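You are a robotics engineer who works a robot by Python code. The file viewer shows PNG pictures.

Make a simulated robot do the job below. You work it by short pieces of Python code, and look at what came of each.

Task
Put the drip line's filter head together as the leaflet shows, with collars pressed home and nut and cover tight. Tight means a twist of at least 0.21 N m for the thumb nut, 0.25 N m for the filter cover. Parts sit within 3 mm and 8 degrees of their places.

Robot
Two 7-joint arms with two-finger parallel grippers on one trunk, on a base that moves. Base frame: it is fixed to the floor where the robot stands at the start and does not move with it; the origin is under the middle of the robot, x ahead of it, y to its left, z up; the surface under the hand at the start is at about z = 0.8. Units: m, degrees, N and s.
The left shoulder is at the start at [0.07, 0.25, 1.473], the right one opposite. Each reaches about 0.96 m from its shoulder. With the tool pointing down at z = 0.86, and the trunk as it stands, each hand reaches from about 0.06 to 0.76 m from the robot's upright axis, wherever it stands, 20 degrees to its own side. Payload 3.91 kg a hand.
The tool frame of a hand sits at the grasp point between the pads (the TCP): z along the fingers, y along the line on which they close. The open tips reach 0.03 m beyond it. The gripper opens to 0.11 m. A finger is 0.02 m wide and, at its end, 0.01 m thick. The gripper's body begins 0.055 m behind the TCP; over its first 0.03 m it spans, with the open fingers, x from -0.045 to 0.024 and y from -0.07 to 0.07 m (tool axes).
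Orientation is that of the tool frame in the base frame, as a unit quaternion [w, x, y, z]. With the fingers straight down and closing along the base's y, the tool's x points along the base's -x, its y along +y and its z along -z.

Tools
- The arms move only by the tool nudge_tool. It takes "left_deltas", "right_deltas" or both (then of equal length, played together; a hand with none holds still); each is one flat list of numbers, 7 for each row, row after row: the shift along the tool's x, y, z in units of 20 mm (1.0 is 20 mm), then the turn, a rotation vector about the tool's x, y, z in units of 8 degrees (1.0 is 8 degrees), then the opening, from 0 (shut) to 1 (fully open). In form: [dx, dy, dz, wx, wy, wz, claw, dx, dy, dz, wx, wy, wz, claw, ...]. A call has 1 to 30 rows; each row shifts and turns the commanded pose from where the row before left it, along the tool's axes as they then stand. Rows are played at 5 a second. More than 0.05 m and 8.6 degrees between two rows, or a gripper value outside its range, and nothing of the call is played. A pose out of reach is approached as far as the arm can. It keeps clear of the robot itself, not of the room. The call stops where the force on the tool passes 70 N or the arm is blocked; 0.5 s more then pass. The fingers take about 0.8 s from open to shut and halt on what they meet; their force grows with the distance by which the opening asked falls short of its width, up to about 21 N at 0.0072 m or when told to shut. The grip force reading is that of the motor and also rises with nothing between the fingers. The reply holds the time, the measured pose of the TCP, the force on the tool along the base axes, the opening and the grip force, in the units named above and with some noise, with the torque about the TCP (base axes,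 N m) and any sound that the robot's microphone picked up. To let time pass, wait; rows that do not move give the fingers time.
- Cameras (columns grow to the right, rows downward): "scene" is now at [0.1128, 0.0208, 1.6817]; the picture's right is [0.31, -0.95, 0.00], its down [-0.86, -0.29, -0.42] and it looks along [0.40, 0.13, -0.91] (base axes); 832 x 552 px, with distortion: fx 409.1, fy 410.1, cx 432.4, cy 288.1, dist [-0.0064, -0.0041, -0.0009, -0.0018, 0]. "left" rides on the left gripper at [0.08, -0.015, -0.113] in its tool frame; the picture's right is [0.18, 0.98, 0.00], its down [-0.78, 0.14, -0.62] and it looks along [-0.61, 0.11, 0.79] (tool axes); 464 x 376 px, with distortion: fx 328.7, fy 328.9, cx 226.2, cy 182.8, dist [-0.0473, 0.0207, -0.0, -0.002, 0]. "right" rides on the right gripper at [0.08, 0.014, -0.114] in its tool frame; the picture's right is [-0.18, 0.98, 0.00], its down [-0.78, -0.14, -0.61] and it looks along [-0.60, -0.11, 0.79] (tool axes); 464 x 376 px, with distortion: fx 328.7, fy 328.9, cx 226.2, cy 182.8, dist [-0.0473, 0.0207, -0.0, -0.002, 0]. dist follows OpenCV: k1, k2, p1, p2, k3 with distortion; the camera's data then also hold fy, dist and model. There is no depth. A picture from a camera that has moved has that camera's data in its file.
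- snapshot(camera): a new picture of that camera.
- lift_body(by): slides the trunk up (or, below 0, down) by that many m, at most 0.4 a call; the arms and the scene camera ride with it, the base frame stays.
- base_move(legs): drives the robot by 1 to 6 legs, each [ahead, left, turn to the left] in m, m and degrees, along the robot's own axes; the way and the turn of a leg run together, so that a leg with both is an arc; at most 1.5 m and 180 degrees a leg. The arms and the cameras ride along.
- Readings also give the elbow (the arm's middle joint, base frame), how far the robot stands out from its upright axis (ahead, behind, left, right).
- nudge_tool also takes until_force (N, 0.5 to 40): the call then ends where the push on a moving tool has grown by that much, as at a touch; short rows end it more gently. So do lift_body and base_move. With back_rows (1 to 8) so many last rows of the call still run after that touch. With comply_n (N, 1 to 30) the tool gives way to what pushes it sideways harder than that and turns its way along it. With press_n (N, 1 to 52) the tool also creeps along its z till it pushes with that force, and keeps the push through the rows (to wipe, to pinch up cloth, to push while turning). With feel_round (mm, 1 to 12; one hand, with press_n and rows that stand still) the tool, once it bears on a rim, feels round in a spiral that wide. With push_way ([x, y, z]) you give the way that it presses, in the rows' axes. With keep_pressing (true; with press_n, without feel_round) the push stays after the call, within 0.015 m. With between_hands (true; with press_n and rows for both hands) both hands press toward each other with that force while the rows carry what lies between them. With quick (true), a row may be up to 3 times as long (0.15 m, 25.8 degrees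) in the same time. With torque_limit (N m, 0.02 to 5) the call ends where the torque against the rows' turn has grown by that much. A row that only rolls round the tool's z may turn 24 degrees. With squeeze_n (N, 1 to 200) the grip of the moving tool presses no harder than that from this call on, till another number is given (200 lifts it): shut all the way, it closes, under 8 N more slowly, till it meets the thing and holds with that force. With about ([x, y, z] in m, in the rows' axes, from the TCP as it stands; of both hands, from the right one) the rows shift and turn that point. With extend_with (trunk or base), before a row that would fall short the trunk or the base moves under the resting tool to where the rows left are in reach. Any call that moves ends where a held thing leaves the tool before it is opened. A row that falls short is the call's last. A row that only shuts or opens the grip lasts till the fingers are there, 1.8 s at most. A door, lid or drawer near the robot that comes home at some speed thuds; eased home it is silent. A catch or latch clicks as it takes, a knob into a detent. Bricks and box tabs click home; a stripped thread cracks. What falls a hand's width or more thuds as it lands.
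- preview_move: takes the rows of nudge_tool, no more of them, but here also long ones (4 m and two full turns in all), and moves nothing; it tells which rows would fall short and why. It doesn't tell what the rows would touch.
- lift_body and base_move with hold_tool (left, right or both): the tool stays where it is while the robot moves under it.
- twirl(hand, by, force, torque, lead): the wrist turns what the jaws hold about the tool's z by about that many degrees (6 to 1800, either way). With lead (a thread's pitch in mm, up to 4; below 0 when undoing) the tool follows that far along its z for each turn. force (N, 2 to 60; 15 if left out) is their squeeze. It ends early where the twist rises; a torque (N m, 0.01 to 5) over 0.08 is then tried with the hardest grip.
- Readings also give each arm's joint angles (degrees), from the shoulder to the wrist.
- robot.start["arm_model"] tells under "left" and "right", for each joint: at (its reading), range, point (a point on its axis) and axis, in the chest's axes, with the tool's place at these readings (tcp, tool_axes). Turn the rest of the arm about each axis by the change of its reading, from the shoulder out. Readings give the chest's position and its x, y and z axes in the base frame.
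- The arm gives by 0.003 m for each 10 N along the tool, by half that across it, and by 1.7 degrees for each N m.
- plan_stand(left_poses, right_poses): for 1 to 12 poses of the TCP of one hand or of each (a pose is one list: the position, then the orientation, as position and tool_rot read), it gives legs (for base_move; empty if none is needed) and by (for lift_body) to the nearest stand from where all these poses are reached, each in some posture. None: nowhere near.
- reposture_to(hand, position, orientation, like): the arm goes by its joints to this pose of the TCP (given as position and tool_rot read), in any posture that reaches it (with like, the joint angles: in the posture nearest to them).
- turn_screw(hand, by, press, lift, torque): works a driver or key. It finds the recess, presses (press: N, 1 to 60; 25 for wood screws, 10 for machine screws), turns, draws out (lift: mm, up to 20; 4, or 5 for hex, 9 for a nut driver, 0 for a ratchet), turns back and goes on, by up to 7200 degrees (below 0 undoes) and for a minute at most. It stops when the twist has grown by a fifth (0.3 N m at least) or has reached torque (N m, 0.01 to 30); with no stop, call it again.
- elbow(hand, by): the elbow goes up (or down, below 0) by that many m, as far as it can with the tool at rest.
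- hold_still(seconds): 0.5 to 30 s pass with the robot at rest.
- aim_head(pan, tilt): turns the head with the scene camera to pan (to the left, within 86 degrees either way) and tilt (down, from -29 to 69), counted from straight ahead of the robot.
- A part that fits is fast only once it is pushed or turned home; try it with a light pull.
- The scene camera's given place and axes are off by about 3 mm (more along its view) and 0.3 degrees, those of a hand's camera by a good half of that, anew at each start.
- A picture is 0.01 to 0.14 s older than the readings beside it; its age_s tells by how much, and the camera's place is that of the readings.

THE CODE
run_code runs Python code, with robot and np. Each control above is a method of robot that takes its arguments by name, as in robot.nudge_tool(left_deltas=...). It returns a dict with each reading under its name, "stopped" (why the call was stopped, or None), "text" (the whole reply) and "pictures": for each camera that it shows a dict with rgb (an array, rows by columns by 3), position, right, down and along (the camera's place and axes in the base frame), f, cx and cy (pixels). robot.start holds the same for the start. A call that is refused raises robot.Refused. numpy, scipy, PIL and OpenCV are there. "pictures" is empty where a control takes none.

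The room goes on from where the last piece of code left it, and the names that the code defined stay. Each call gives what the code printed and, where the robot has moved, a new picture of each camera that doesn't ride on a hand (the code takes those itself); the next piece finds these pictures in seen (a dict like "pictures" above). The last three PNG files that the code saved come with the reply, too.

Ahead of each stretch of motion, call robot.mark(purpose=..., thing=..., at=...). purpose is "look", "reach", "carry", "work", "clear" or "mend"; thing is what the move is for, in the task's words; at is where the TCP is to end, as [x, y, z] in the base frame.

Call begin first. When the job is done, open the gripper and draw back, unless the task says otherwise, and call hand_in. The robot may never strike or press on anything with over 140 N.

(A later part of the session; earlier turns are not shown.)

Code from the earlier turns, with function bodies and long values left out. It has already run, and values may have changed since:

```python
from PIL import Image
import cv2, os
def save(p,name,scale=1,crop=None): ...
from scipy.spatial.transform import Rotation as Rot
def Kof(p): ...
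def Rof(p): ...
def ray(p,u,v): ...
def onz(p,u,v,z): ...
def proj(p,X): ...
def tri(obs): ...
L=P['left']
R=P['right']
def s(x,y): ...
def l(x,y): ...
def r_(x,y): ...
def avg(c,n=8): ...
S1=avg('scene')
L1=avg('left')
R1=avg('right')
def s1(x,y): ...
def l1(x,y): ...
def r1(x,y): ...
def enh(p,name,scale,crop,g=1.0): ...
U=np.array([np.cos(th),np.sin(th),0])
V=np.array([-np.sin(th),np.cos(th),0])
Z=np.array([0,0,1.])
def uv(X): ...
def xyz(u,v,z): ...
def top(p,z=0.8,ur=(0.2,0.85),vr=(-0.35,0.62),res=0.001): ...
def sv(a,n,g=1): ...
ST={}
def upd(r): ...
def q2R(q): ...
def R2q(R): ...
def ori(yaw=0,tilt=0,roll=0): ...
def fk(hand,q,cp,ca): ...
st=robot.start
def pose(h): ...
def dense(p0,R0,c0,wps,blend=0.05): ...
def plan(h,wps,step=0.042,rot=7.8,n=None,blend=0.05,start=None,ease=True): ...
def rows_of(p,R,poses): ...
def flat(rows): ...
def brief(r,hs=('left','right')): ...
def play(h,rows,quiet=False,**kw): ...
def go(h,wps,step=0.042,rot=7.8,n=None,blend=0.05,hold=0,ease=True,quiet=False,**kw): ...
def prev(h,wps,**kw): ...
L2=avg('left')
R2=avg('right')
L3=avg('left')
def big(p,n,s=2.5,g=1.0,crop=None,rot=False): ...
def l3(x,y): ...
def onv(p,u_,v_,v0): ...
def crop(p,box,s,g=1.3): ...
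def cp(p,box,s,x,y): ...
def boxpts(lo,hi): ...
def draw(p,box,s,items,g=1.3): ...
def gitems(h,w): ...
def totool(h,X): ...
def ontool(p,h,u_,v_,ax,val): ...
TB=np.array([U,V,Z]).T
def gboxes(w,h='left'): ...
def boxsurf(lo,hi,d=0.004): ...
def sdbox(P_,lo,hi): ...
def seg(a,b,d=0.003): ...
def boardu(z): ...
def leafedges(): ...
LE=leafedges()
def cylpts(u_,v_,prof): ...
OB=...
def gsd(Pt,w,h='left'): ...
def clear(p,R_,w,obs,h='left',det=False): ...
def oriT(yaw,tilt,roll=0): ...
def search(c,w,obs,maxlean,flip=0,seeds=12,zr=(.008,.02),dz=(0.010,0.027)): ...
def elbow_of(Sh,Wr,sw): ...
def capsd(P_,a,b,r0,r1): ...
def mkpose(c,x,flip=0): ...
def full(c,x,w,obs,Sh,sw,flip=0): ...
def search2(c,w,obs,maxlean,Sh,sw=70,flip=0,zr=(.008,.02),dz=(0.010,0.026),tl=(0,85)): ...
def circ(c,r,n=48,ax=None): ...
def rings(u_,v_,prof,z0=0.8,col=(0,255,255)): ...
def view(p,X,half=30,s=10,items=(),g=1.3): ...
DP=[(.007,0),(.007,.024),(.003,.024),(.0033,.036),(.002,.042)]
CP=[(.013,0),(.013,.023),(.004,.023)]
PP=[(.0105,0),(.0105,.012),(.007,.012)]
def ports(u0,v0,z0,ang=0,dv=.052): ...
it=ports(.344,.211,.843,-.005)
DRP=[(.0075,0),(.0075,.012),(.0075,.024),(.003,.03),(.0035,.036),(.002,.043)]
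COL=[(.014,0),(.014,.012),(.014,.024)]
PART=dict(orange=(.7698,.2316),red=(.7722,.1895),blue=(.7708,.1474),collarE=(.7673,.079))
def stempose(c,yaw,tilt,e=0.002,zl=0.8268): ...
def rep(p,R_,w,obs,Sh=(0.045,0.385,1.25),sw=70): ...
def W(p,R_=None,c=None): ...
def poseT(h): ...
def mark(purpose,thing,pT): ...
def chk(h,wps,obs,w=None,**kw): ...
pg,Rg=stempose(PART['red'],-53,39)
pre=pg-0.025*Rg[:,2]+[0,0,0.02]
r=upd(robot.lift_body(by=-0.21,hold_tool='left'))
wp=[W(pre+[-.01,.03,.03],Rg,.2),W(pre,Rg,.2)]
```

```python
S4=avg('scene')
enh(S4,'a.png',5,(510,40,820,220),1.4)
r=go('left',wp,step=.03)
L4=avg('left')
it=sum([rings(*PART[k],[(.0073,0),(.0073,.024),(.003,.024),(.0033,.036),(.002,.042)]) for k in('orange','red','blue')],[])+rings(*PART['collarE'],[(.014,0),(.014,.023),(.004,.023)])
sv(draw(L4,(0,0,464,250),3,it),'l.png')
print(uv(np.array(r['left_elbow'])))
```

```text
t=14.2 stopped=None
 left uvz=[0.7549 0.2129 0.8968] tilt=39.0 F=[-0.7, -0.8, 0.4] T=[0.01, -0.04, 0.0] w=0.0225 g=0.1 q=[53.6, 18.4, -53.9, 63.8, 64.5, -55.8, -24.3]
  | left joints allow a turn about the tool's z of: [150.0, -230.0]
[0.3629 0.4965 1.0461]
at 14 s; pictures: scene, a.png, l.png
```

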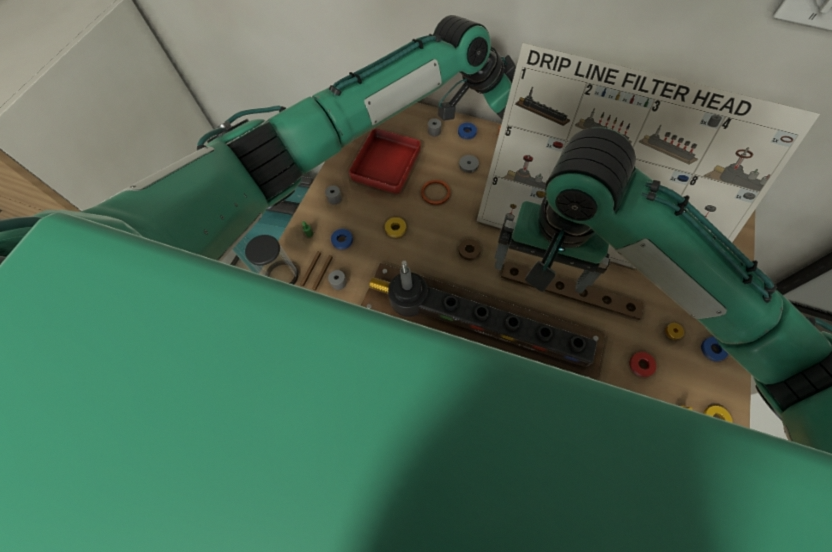

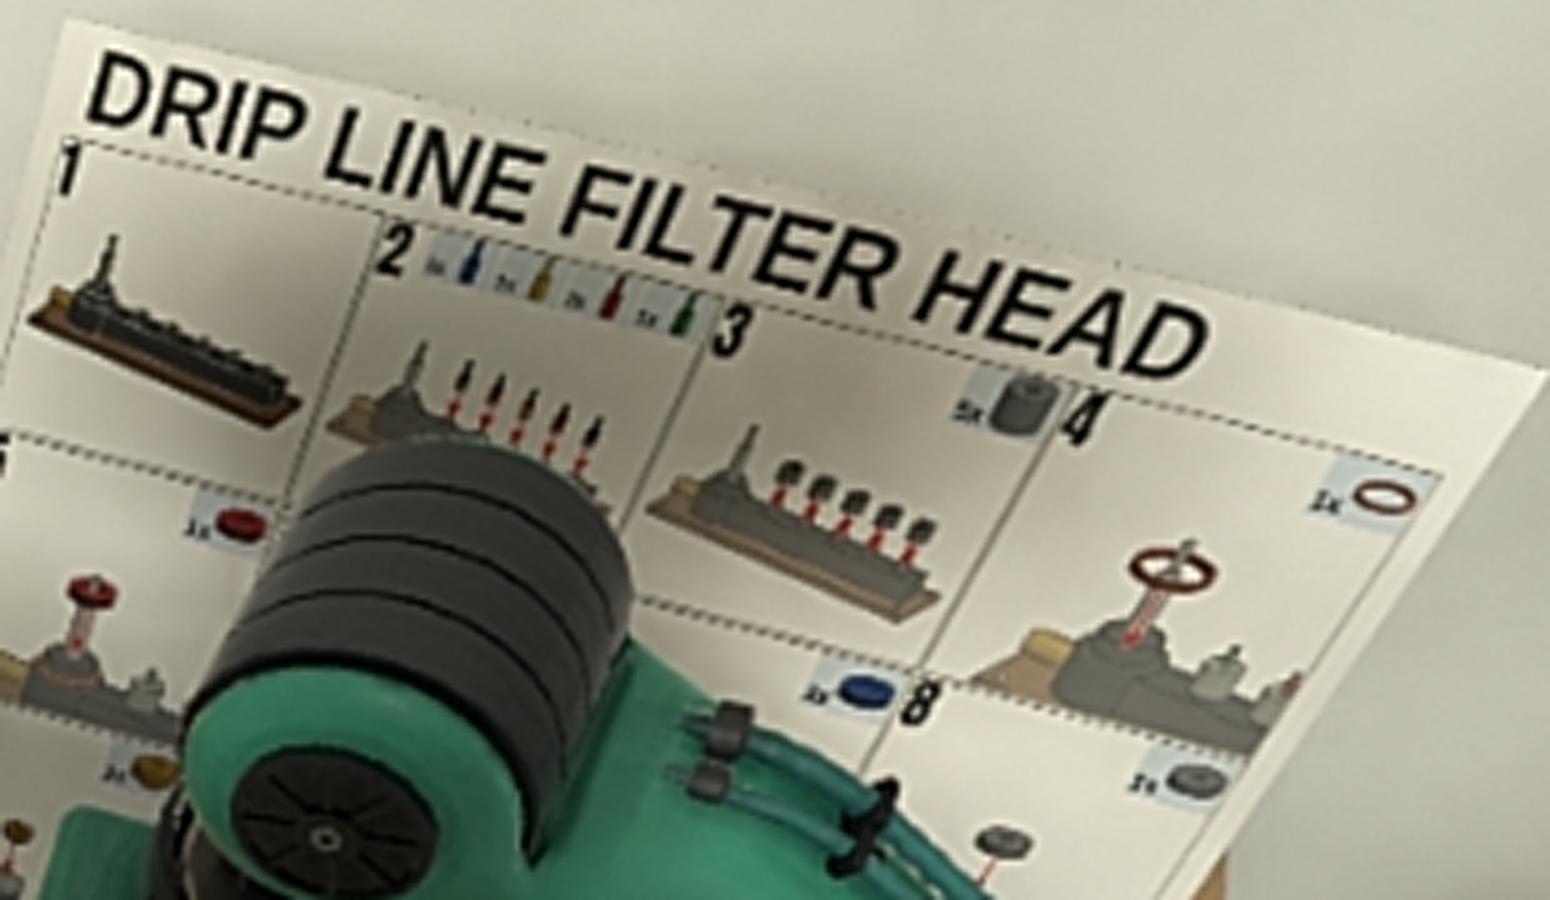

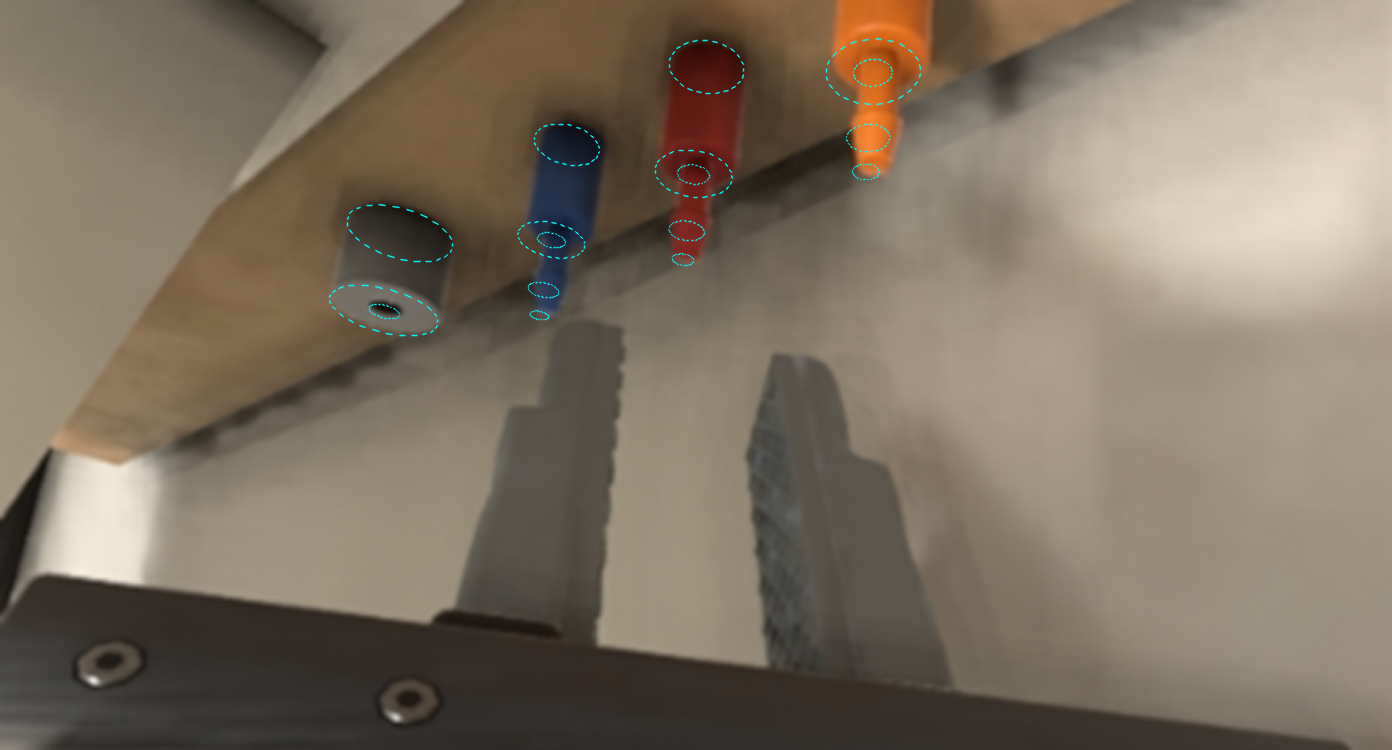

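```python
from scipy.ndimage import map_coordinates,gaussian_filter
from scipy.optimize import least_squares
def basis(ax):
    e1=np.cross(ax,[0.3,0.9,0.1]);e1/=np.linalg.norm(e1);return e1,np.cross(ax,e1)
def feats(p,c,ax,spec):
    """spec items: ('c',r,z,mode) circle; mode 'all','near','far' (half facing / away from the camera), or (a0,a1) degrees from the near direction
       ('s',r0,z0,r1,z1) two silhouette lines.  returns 3d points and tangents"""
    o=p['position'];d=o-c;d=d-ax*(d@ax);D=np.linalg.norm(d);e1=d/D;e2=np.cross(ax,e1)
    X=[];T=[]
    for s_ in spec:
        if s_[0]=='c':
            _,r_,z,m=s_[:4]
            rng={'all':[(-180,180)],'near':[(-75,75)],'far':[(105,255)]}[m] if isinstance(m,str) else ([m] if np.isscalar(m[0]) else m)
            for a0,a1 in rng:
                a=np.radians(np.arange(a0,a1,7.5)+3.75)
                X.append(c+ax*z+r_*(np.cos(a)[:,None]*e1+np.sin(a)[:,None]*e2));T.append(-np.sin(a)[:,None]*e1+np.cos(a)[:,None]*e2)
        else:
            _,r0,z0,r1,z1=s_[:5]
            for sg in (s_[5] if len(s_)>5 else (1,-1)):
                t=np.linspace(0,1,10);rr=r0+(r1-r0)*t;ca=np.clip(rr/D,-1,1);sa=sg*np.sqrt(1-ca**2)
                X.append(c+ax*(z0+(z1-z0)*t)[:,None]+rr[:,None]*(ca[:,None]*e1+sa[:,None]*e2));T.append(np.tile(ax,(10,1)))
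    return np.vstack(X),np.vstack(T)
def edges(p,X,T,rng=3.0,chroma=1.0):
    img=np.asarray(p['rgb'],np.float32)
    q=proj(p,X);t=proj(p,X+T*1e-4)-q;t/=np.linalg.norm(t,axis=1)[:,None];n=np.c_[-t[:,1],t[:,0]]
    ss=np.arange(-rng-1,rng+1.01,.25)
    prof=0
    for off in(-.7,0,.7):
        c=q[:,None]+ss[None,:,None]*n[:,None]+off*t[:,None]
        prof=prof+np.stack([map_coordinates(img[...,k],[c[...,1],c[...,0]],order=1,mode='nearest') for k in range(3)],-1)/3
    prof=gaussian_filter(prof,(0,1.5,0))
    g=np.gradient(prof,axis=1);m=g.mean(2,keepdims=True);g=np.sqrt(3*m[...,0]**2+chroma**2*((g-m)**2).sum(2))[:,4:-4];ss=ss[4:-4]
    i=np.clip((g*np.exp(-.5*(ss/(1.3*rng))**2)).argmax(1),1,len(ss)-2);k=np.arange(len(i))
    a,b,c=g[k,i-1],g[k,i],g[k,i+1];ok=(b>=a)&(b>=c);dd=np.clip(.5*(a-c)/np.minimum(a-2*b+c,-1e-6),-1,1)
    s_=ss[i]+dd*.25;H,W_=img.shape[:2]
    ok&=(q[:,0]>3)&(q[:,0]<W_-4)&(q[:,1]>3)&(q[:,1]<H-4)
    return q+s_[:,None]*n,n,np.where(ok,np.minimum(b/max(np.median(b),1e-3),1.2),0)
def fit(ps,model,x0,rngs=(4,2.5,1.5),chroma=1.5,prior=None,show=None,half=40,g=1.3,quiet=False):
    "model(x,p)->(centre,axis,spec) in base frame"
    if isinstance(ps,dict): ps=[ps]
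    x=np.array(x0,float)
    for rg in rngs:
        E=[edges(p,*feats(p,*model(x,p)),rg,chroma) for p in ps]
        def res(y):
            o=[((proj(p,feats(p,*model(y,p))[0])-e[0])*e[1]).sum(1)*e[2] for p,e in zip(ps,E)]
            if prior is not None: o.append((y-x0)/np.array(prior)*.5)
            return np.concatenate(o)
        sol=least_squares(res,x,loss='cauchy',f_scale=.5,x_scale=1e-3,diff_step=None);x=sol.x
    if not quiet: print('fit',np.round(x,5),'med res %.2f'%np.median(np.abs(sol.fun)))
    if show:
        ims=[]
        for p,e in zip(ps,E):
            q=proj(p,feats(p,*model(x,p))[0]);H,W_=p['rgb'].shape[:2];c=(q.min(0)+q.max(0))/2;hf=int(max(half,(q.max(0)-q.min(0)).max()/2+8));hf=min(hf,H//2-1)
            x0_=int(np.clip(c[0]-hf,0,W_-2*hf));y0_=int(np.clip(c[1]-hf,0,H-2*hf));s=600/(2*hf)
            a=np.ascontiguousarray(np.clip(cv2.resize(np.asarray(p['rgb'],np.float32)[y0_:y0_+2*hf,x0_:x0_+2*hf],(600,600),interpolation=cv2.INTER_CUBIC)*g,0,255).astype(np.uint8))
            for z in q: cv2.circle(a,tuple(np.round((z-[x0_,y0_]+.5)*s-.5).astype(int).tolist()),1,(0,255,255),-1)
            ims.append(a)
        SHOW.extend(ims)
    return x
SHOW=[]
def flush(n='f.png'):
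    global SHOW
    if not SHOW: return
    k=min(3,len(SHOW)) if len(SHOW)!=4 else 2
    while len(SHOW)%k: SHOW.append(np.zeros((600,600,3),np.uint8))
    Image.fromarray(np.vstack([np.hstack(SHOW[i:i+k]) for i in range(0,len(SHOW),k)])).save(n);SHOW=[]
def drip(x,p): return xyz(x[0],x[1],.8),Z,[('s',x[2],.003,x[2],.022),('c',x[2],0,'near'),('s',x[3],.029,x[3],.031),('c',x[2],x[4],[(100,140),(220,260)])]
for k in('red','blue'):
    fit(L4,drip,[*PART[k],.0073,.0028,.024],show=1,g=2)
    fit(L3,drip,[*PART[k],.0073,.0028,.024],show=1,g=2)
def collar(x,p): return xyz(x[0],x[1],.8),Z,[('s',x[2],.003,x[2],.02),('c',x[2],0,'near'),('c',x[2],x[3],'all'),('c',x[4],x[3],'all')]
fit(L4,collar,[*PART['collarE'],.014,.023,.004],show=1,g=2);fit(L3,collar,[*PART['collarE'],.014,.023,.004],show=1,g=2)
flush()
```

```text
fit [0.7725 0.1905 0.0065 0.003  0.0224] med res 0.00
fit [0.7721 0.1896 0.0069 0.0027 0.0237] med res 0.01
fit [0.7712 0.1494 0.0071 0.0025 0.0227] med res 0.06
fit [0.7709 0.148  0.007  0.0026 0.0209] med res 0.03
fit [0.7671 0.0801 0.0141 0.0224 0.0038] med res 0.05
fit [0.7672 0.0792 0.014  0.0225 0.0039] med res 0.05
at 14 s; pictures: f.png
```

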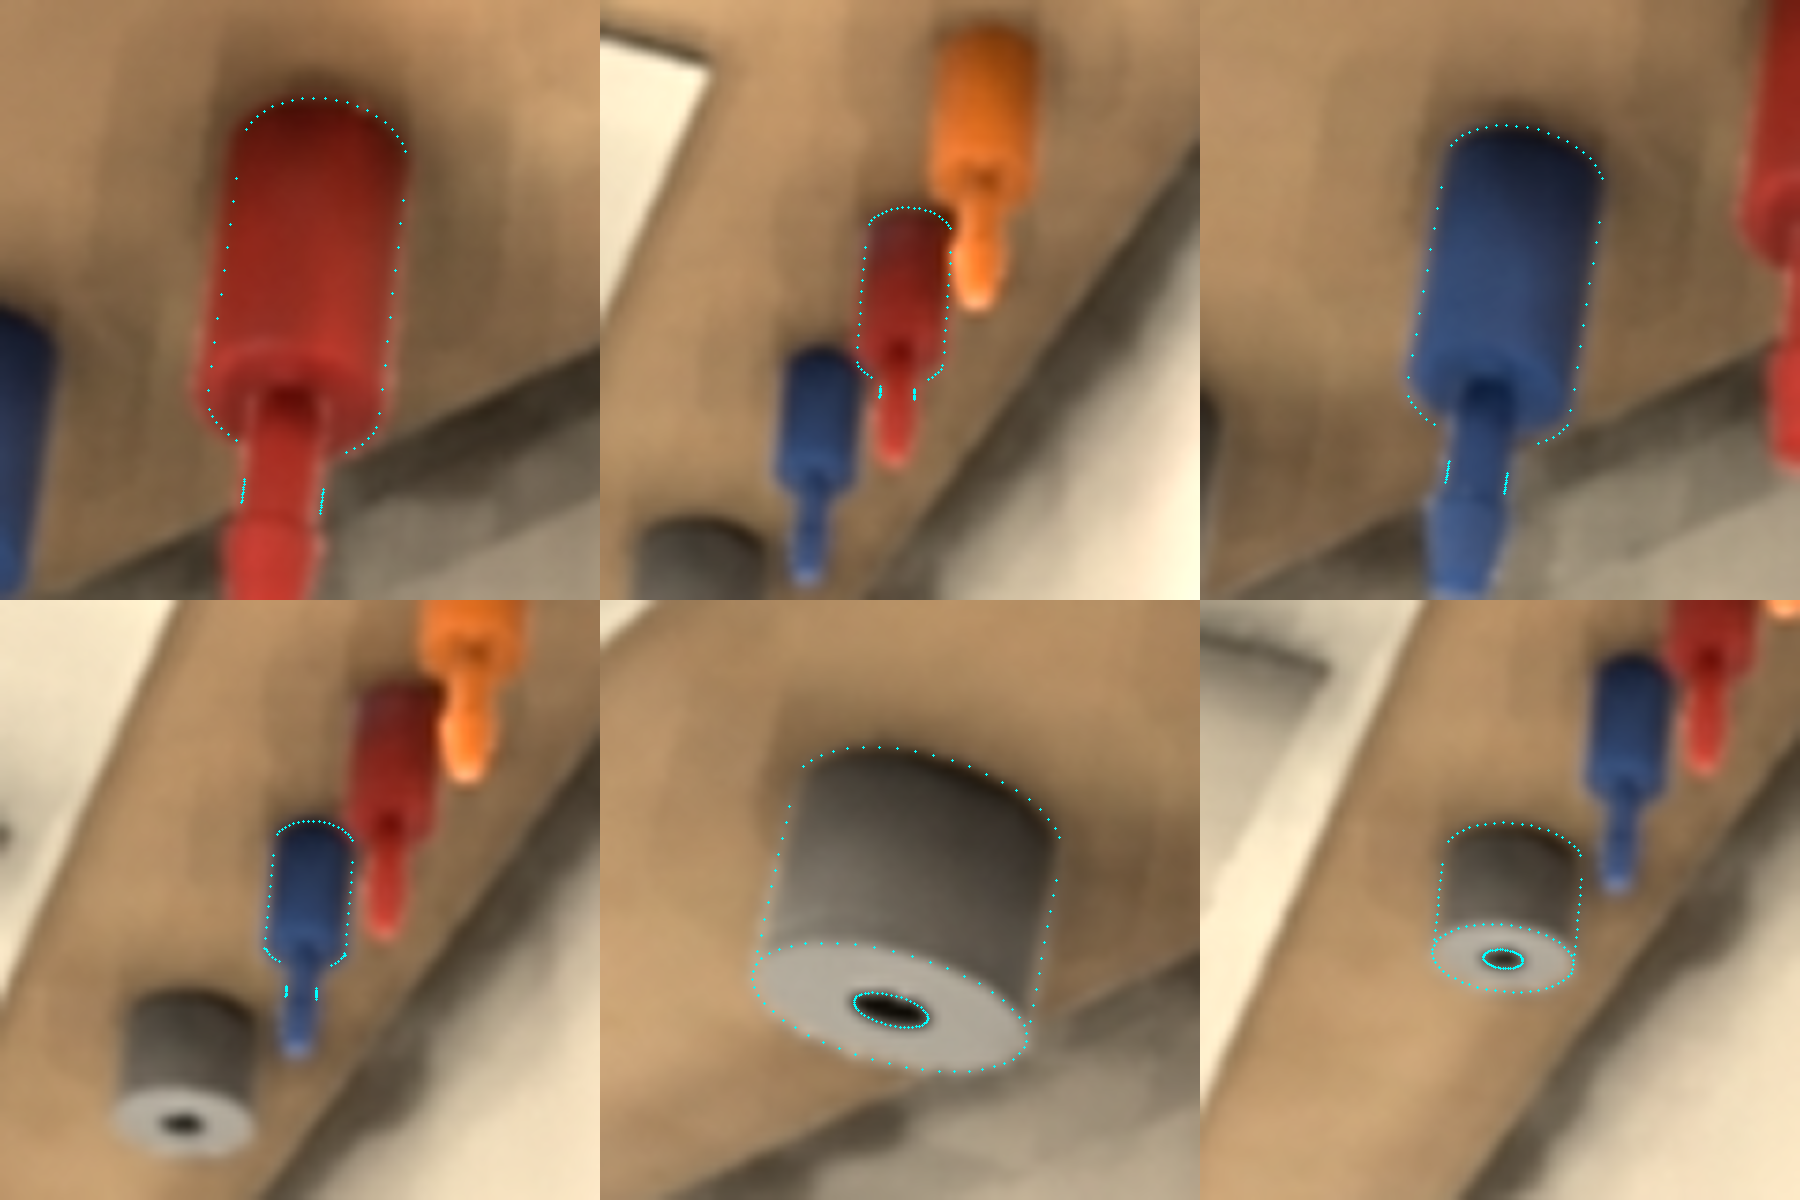

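```python
MOUNT={}
for h,p in (('left',L4),('right',avg('right'))):
    pp,R_=pose(h);MOUNT[h]=(R_.T@(p['position']-pp),R_.T@Rof(p));print(h,MOUNT[h])
    if h=='right':R4=p
def toolcam(p,h):
    q=dict(p);q['position']=MOUNT[h][0];q['right'],q['down'],q['along']=MOUNT[h][1].T;return q
def fitems(w):
    it=[]
    for sg in(1,-1):
        pts=np.array([[.01,sg*w/2,-.03],[.01,sg*w/2,.03],[-.01,sg*w/2,.03],[-.01,sg*w/2,-.03]])
        it.append((pts,[(0,1),(1,2),(2,3)],(0,255,255)))
    return it
a=draw(toolcam(L4,'left'),(160,95,310,235),6,fitems(.0225),1.6)
b=draw(toolcam(L3,'left'),(40,80,140,220),6,fitems(.1098),1.6);c=draw(toolcam(L3,'left'),(320,115,420,255),6,fitems(.1098),1.6)
sv(np.hstack([a,b,c]),'a.png')
b=draw(toolcam(R4,'right'),(40,120,140,260),6,fitems(.1098),2);c=draw(toolcam(R4,'right'),(325,85,425,225),6,fitems(.1098),2)
sv(np.hstack([b,c]),'b.png')
big(R4,'r.png',2.5,1.6)
```

```text
left (array([ 0.0797, -0.0132, -0.1142]), array([[ 0.1781, -0.7761, -0.6049],
       [ 0.984 ,  0.1397,  0.1104],
       [-0.0012, -0.6149,  0.7886]]))
right (array([ 0.0794,  0.0149, -0.1136]), array([[-0.1769, -0.7766, -0.6047],
       [ 0.9842, -0.1397, -0.1084],
       [-0.0003, -0.6143,  0.7891]]))
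at 14 s; pictures: b.png, r.png
```

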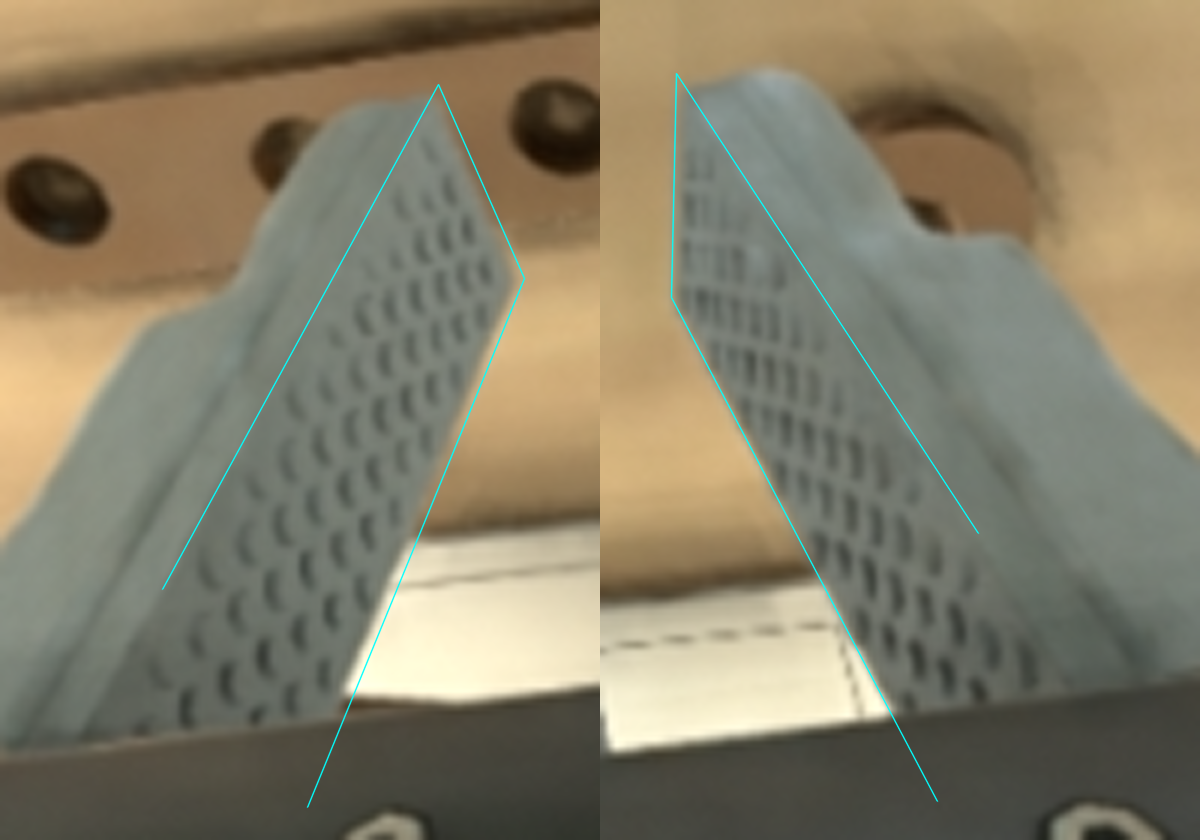

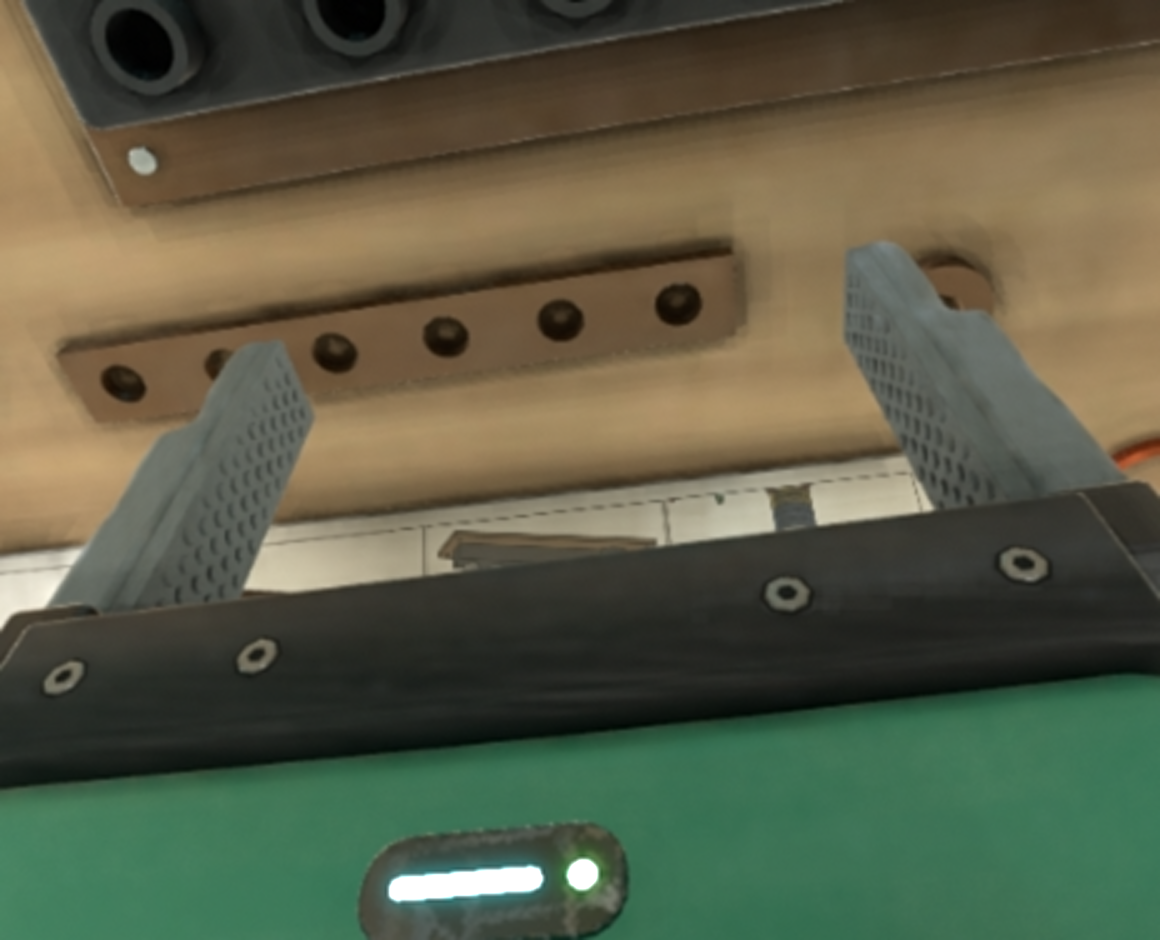

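```python
print(r['pictures'].keys())
for h in('left','right'):
    ps=[robot.snapshot(camera=h)['pictures'][h] for i in range(20)]
    A=np.array([np.r_[q['position'],q['along']] for q in ps]);print(h,A.mean(0),A.std(0)*1000)
print(L4['position'],R4['position'])
sv(a,'a1.png');
b=draw(toolcam(L3,'left'),(40,80,140,220),6,fitems(.1098),1.6);c=draw(toolcam(L3,'left'),(320,115,420,255),6,fitems(.1098),1.6)
sv(np.hstack([b,c]),'a2.png')
```

```text
dict_keys([])
left [ 0.6178  0.3961  0.9353  0.7541 -0.6146 -0.2315] [0. 0. 0. 0. 0. 0.]
right [ 0.3008  0.1498  1.0657  0.6122 -0.0295 -0.7902] [0. 0. 0. 0. 0. 0.]
[0.6178 0.3961 0.9353] [0.3008 0.1498 1.0657]
at 14 s; pictures: a1.png, a2.png
```

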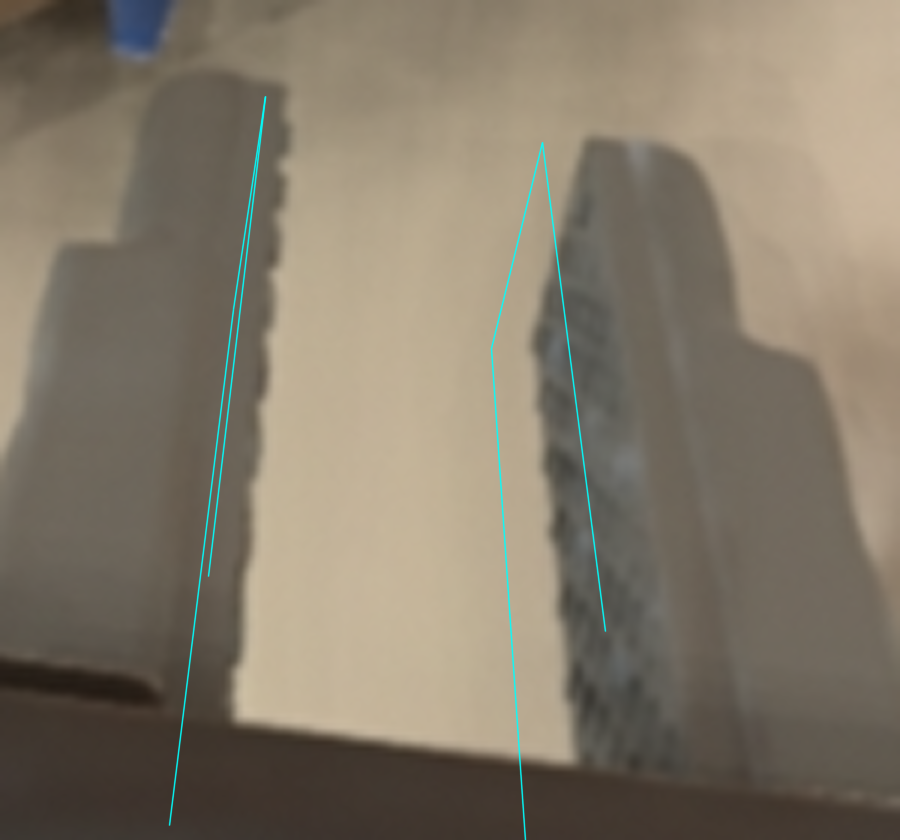

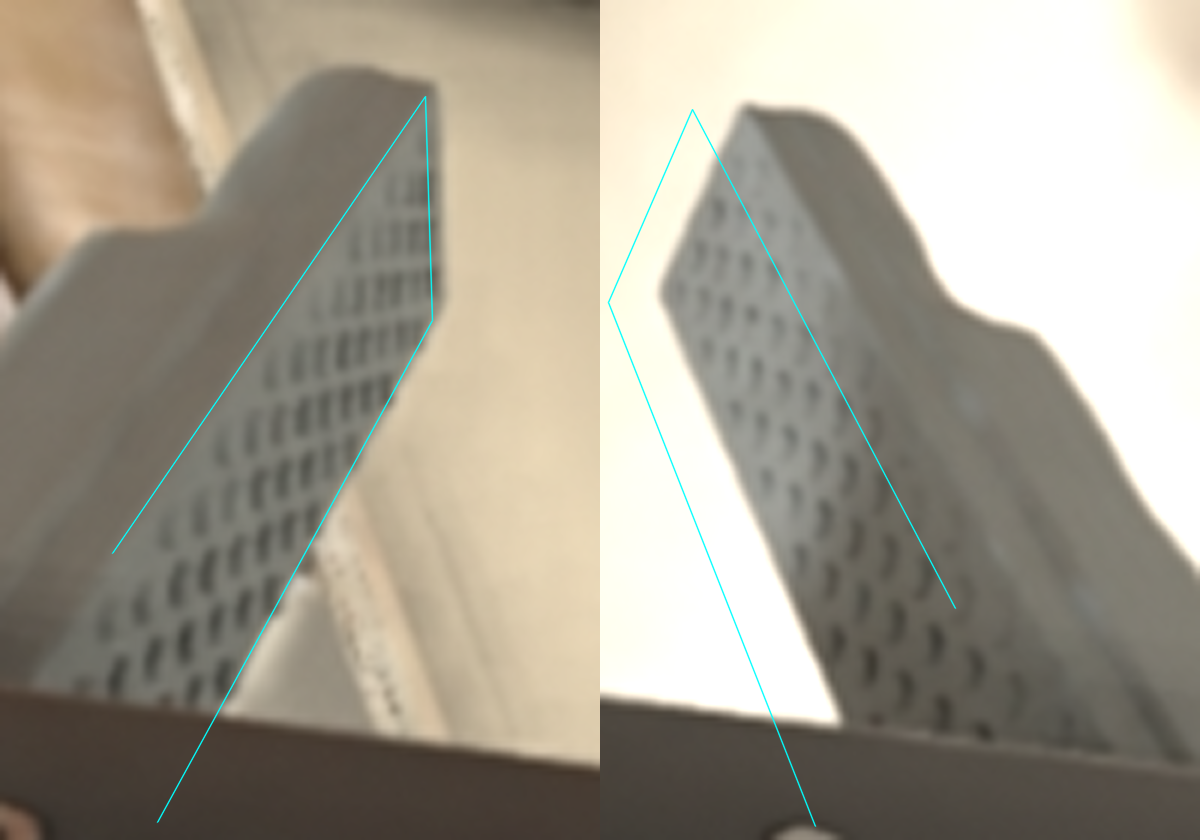

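```python
PAIRS={'left':[],'right':[]}
def addpair(h,rd,p):
    pp=np.array(rd[h+'_position']);R_=q2R(rd[h+'_tool_rot']);PAIRS[h].append((R_.T@(p['position']-pp),R_.T@Rof(p)))
addpair('left',st,L);addpair('right',st,R)
addpair('left',{'left_position':[0.2745,0.3148,1.1321],'left_tool_rot':[-0.001,0.0,1.0,-0.001]},L1);addpair('right',{'right_position':[0.2405,-0.0428,1.1616],'right_tool_rot':[-0.001,-0.001,1.0,-0.001]},R1)
addpair('left',{'left_position':[0.368,0.5058,1.1327],'left_tool_rot':[-0.001,-0.066,0.998,-0.001]},L2);addpair('right',{'right_position':[0.3806,0.1457,1.1627],'right_tool_rot':[-0.001,-0.066,0.998,-0.001]},R2)
addpair('left',ST,L4);addpair('right',ST,R4)
STATED={'left':np.array([.08,-.015,-.113]),'right':np.array([.08,.014,-.114])}
def remount():
    for h in PAIRS:
        t=np.mean([a for a,b in PAIRS[h]],0);t=np.clip(t,STATED[h]-.0005,STATED[h]+.0005)
        Rm=Rot.from_matrix(np.array([b for a,b in PAIRS[h]])).mean().as_matrix();MOUNT[h]=(t,Rm)
for h in PAIRS: print(np.array([a for a,b in PAIRS[h]]))
remount();print(MOUNT)
def c6(box,x,y): return (box[0]+(x+.5)/6-.5,box[1]+(y+.5)/6-.5)
FO=[('left',.1098,-1,1,c6((40,80),437,85)),('left',.1098,-1,-1,c6((40,80),443,305)),('left',.1098,1,1,c6((320,115),147,105)),('left',.1098,1,-1,c6((320,115),60,293)),
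('left',.0225,-1,1,c6((160,95),287,87)),('left',.0225,1,1,c6((160,95),590,138)),('left',.0225,1,-1,c6((160,95),533,345)),
('right',.1099,-1,1,c6((40,120),430,97)),('right',.1099,-1,-1,c6((40,120),512,275)),('right',.1099,1,1,c6((325,85),82,88)),('right',.1099,1,-1,c6((325,85),80,298))]
def camT(h,d):
    t,Rm=MOUNT[h];q=dict(L4);q['position']=t+d[:3];q['right'],q['down'],q['along']=(Rm@Rot.from_rotvec(d[3:6]).as_matrix()).T;return q
def res(x):
    D={'left':x[:6],'right':x[6:12]};o=[]
    for h,w,sy,sx,px in FO: o+=list((proj(camT(h,D[h]),[sx*x[12],sy*(w/2+x[13]),x[14]])[0]-px)/.5)
    for h in D: o+=list(D[h][:3]/.0012)+list(D[h][3:]/np.radians(.15))
    return np.array(o+[(x[12]-.01)/.001,x[13]/.0005,(x[14]-.03)/.0005])
sol=least_squares(res,np.r_[np.zeros(12),.01,0,.03],x_scale=1e-3);print(sol.x*1000,np.round(sol.fun,1))
CORR={'left':sol.x[:6],'right':sol.x[6:12]}
```

```text
[[ 0.0795 -0.0143 -0.1117]
 [ 0.0782 -0.0144 -0.1133]
 [ 0.078  -0.0147 -0.1122]
 [ 0.0797 -0.0132 -0.1142]]
[[ 0.0799  0.0139 -0.1142]
 [ 0.0792  0.0144 -0.1133]
 [ 0.0793  0.0147 -0.1128]
 [ 0.0794  0.0149 -0.1136]]
{'left': (array([ 0.0795, -0.0145, -0.1128]), array([[ 0.1784, -0.7754, -0.6057],
       [ 0.984 ,  0.1404,  0.11  ],
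       [-0.0002, -0.6156,  0.788 ]])), 'right': (array([ 0.0795,  0.0145, -0.1135]), array([[-0.1775, -0.7758, -0.6055],
       [ 0.9841, -0.1399, -0.1092],
       [ 0.    , -0.6153,  0.7883]]))}
[-2.1233 -0.8376  0.9888 -0.74   -1.0222  0.4113  0.6658  0.7813 -0.1193 -0.0542  0.6902 -2.0724  9.5556  0.7788 29.849 ] [-0.1  0.2  0.1  0.  -0.7  0.5  0.1  0.7  0.1  0.4 -0.6  0.1  0.9 -1.9  0.1 -0.7  0.2  1.6  0.6 -0.9 -0.8  0.1 -1.8 -0.7  0.8 -0.3 -0.4  0.2  0.6
  0.7 -0.1 -0.   0.3 -0.8 -0.4  1.6 -0.3]
at 14 s; pictures: none, as the robot has not moved
```

```python
def toolpose(p,h):
    t,Rm=MOUNT[h];Rr=p['R0'] if 'R0' in p else Rof(p);pr=p['p0'] if 'p0' in p else p['position']
    Rt=Rot.from_matrix(Rr@Rm.T).as_matrix();return pr-Rt@t,Rt
def corr(p,h):
    q=dict(p);q['h']=h
    if 'R0' not in q: q['R0']=Rof(p);q['p0']=np.array(p['position'])
    pt,Rt=toolpose(q,h);d=CORR[h];t,Rm=MOUNT[h]
    q['position']=pt+Rt@(t+d[:3]);q['right'],q['down'],q['along']=(Rt@Rm@Rot.from_rotvec(d[3:]).as_matrix()).T
    q['tp'],q['tR']=pt,Rt
    return q
LASTT={'left':14.2,'right':14.2};VIEWS=[]
def look(h,n=6):
    p=avg(h,n)
    if ST['time_s']!=LASTT[h]: addpair(h,ST,p);LASTT[h]=ST['time_s']
    q=corr(p,h);q['w']=ST[h+'_gripper_width'];VIEWS.append(q);return q
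def pose(h):
    p=robot.snapshot(camera=h)['pictures'][h];return toolpose(p,h)
def drip(x,p): return xyz(x[0],x[1],.8),Z,[('s',x[2],.003,x[2],.021),('c',x[2],0,'near'),('s',.0028,.029,.0028,.031)]
for nm,p in(('L3',L3),('L4',L4)):
    q=corr(p,'left')
    for k in('red','blue'): print(nm,k,end=' ');fit(q,drip,[*PART[k],.007])
    print(nm,'collar',end=' ');fit(q,collar,[*PART['collarE'],.014,.023,.004])
print(poseT('left'),pre)
```

```text
L3 red fit [0.7703 0.1896 0.0068] med res 0.03
L3 blue fit [0.7701 0.1449 0.0071] med res 0.11
L3 collar fit [0.7664 0.0753 0.014  0.0226 0.0039] med res 0.05
L4 red fit [0.7723 0.189  0.0073] med res 0.05
L4 blue fit [0.7724 0.146  0.0071] med res 0.11
L4 collar fit [0.7682 0.0764 0.0142 0.0225 0.0039] med res 0.07
(array([0.7554, 0.2145, 0.8976]), array([[-0.4658,  0.8004,  0.3773],
       [ 0.6223,  0.5994, -0.5034],
       [-0.6291,  0.0003, -0.7773]])) [0.7548 0.2125 0.8958]
at 14 s; pictures: none, as the robot has not moved
```

```python
print([p['position'][2] for p in (L,L1,L2)],[p['position'][2] for p in (R,R1,R2,R4)])
PART['red']=(.7723,.1893);PART['blue']=(.7718,.1462);PART['collarE']=(.7677,.0770)
pg,Rg=stempose(PART['red'],-53,39)
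chk('left',[W(pg,Rg,.2)],['orange','blue','bdisc','plate','collarC'])
r=go('left',[W(pg,Rg,.2)],step=.012,until_force=6)
L5=look('left');print(TB.T@L5['tp'],pg)
sv(draw(L5,(130,20,350,240),5,sum([rings(*PART[k],[(.007,0),(.007,.023)]) for k in('orange','red','blue')],[]),1.6),'l.png')
```

```text
[np.float64(1.2447), np.float64(1.2455999999999998), np.float64(1.2451)] [np.float64(1.2753), np.float64(1.2750000000000001), np.float64(1.2756), np.float64(1.0656999999999999)]
clearance {'wall': 12.9, 'table': 26.8, 'leaf': 29.1, 'orange': 13.6, 'blue': 16.5}
t=17.3 stopped=None
 left uvz=[0.764  0.1999 0.8581] tilt=39.1 F=[-0.5, -0.3, -0.5] T=[-0.02, 0.0, 0.01] w=0.0225 g=0.0 q=[52.7, 14.2, -54.1, 55.9, 64.5, -51.8, -28.4]
  | left joints allow a turn about the tool's z of: [140.0, -230.0]
[0.764  0.1999 0.8581] [0.7644 0.1998 0.8564]
at 17 s; pictures: scene, l.png
```

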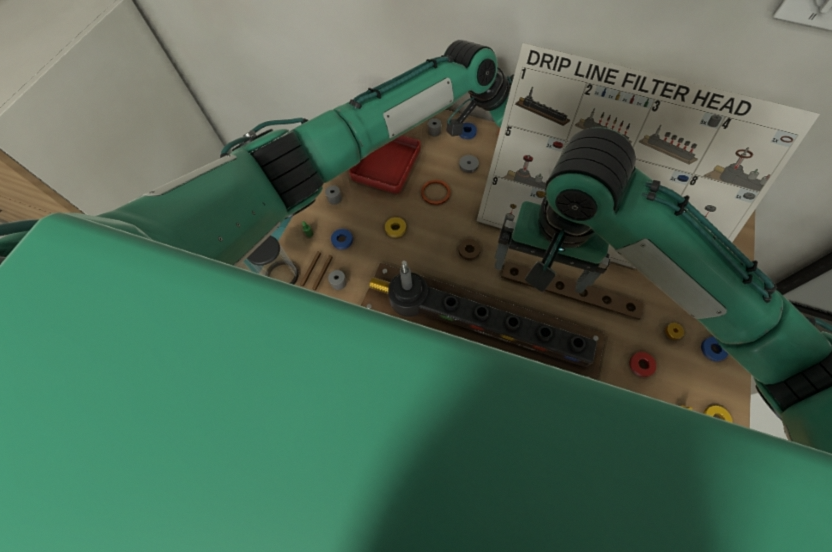

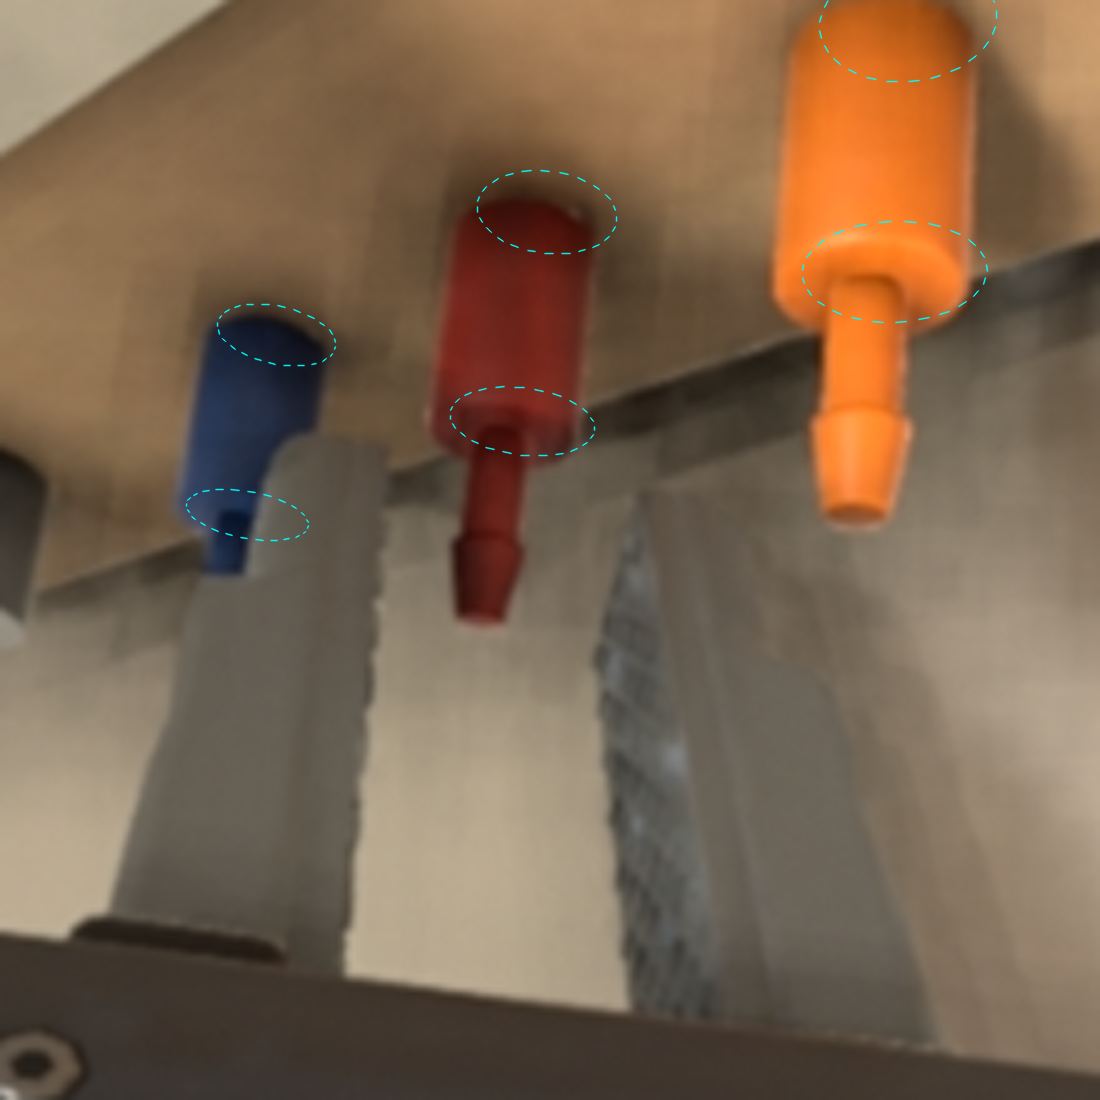

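```python
def drip3(x,p): return xyz(x[0],x[1],x[2]),Z,[('s',.007,.003,.007,.021),('c',.007,0,'near'),('s',.0028,.027,.0028,.032),('s',.0035,.0345,.0023,.041),('c',.0023,.042,'far')]
x=fit(L5,drip3,[.7712,.1875,.8],rngs=(7,4,2,1.5),show=1,g=2)
xo=fit(L5,drip3,[.7688,.2305,.8],rngs=(7,4,2,1.5),show=1,g=1.2)
flush()
def intool(p,X): return p['tR'].T@(X-p['tp'])
print(intool(L5,xyz(*x)+[0,0,.035])*1000, Rg.T@(np.array([*PART['red'],.835])-pg)*1000)
```

```text
fit [0.7756 0.1829 0.7986] med res 0.05
fit [0.7634 0.2338 0.8025] med res 0.00
[-0.4561 -0.9636 31.9974] [ 3.2853 -0.     24.886 ]
at 17 s; pictures: f.png
```

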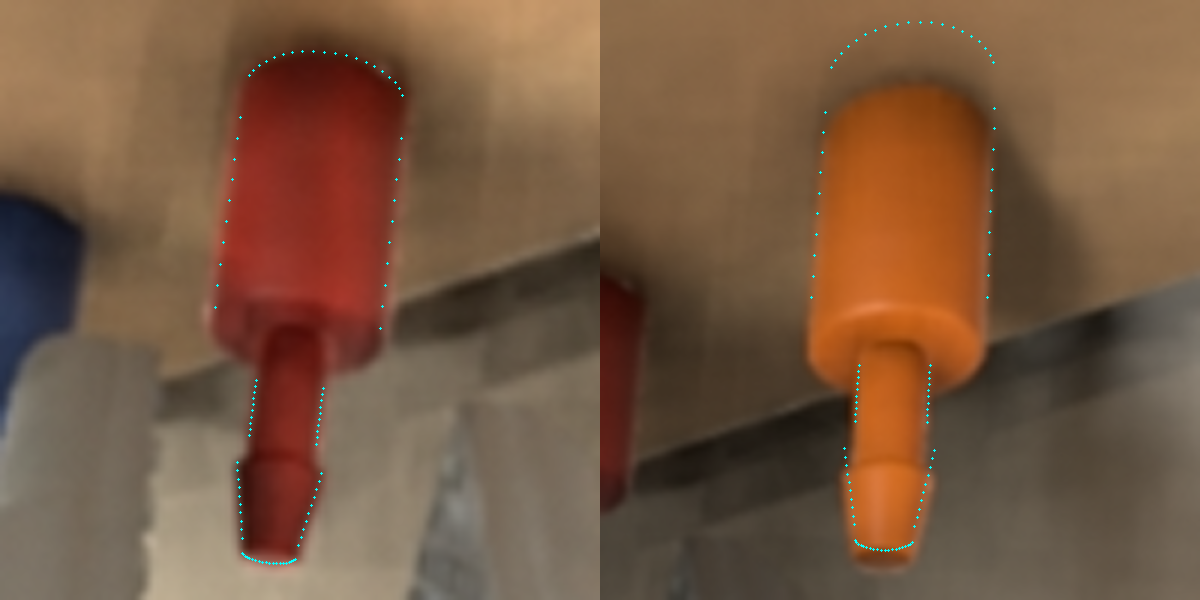

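```python
r=play('left',[[0,-.07,0.02,0,0,0,.2],[0,0,0,0,0,0,0]])
L6=look('left');print(TB.T@L6['tp'])
big(L6,'l.png',4,1.7,(130,20,350,240))
```

```text
t=18.0 stopped=None
 left uvz=[0.7633 0.1981 0.8562] tilt=39.0 F=[0.2, 0.2, -0.2] T=[-0.04, -0.02, -0.03] w=0.0061 g=21.2 q=[52.7, 14.2, -54.1, 56.1, 64.4, -51.8, -28.2]
  | left joints allow a turn about the tool's z of: [140.0, -230.0]
[0.7633 0.1981 0.8562]
at 18 s; pictures: scene, l.png
```

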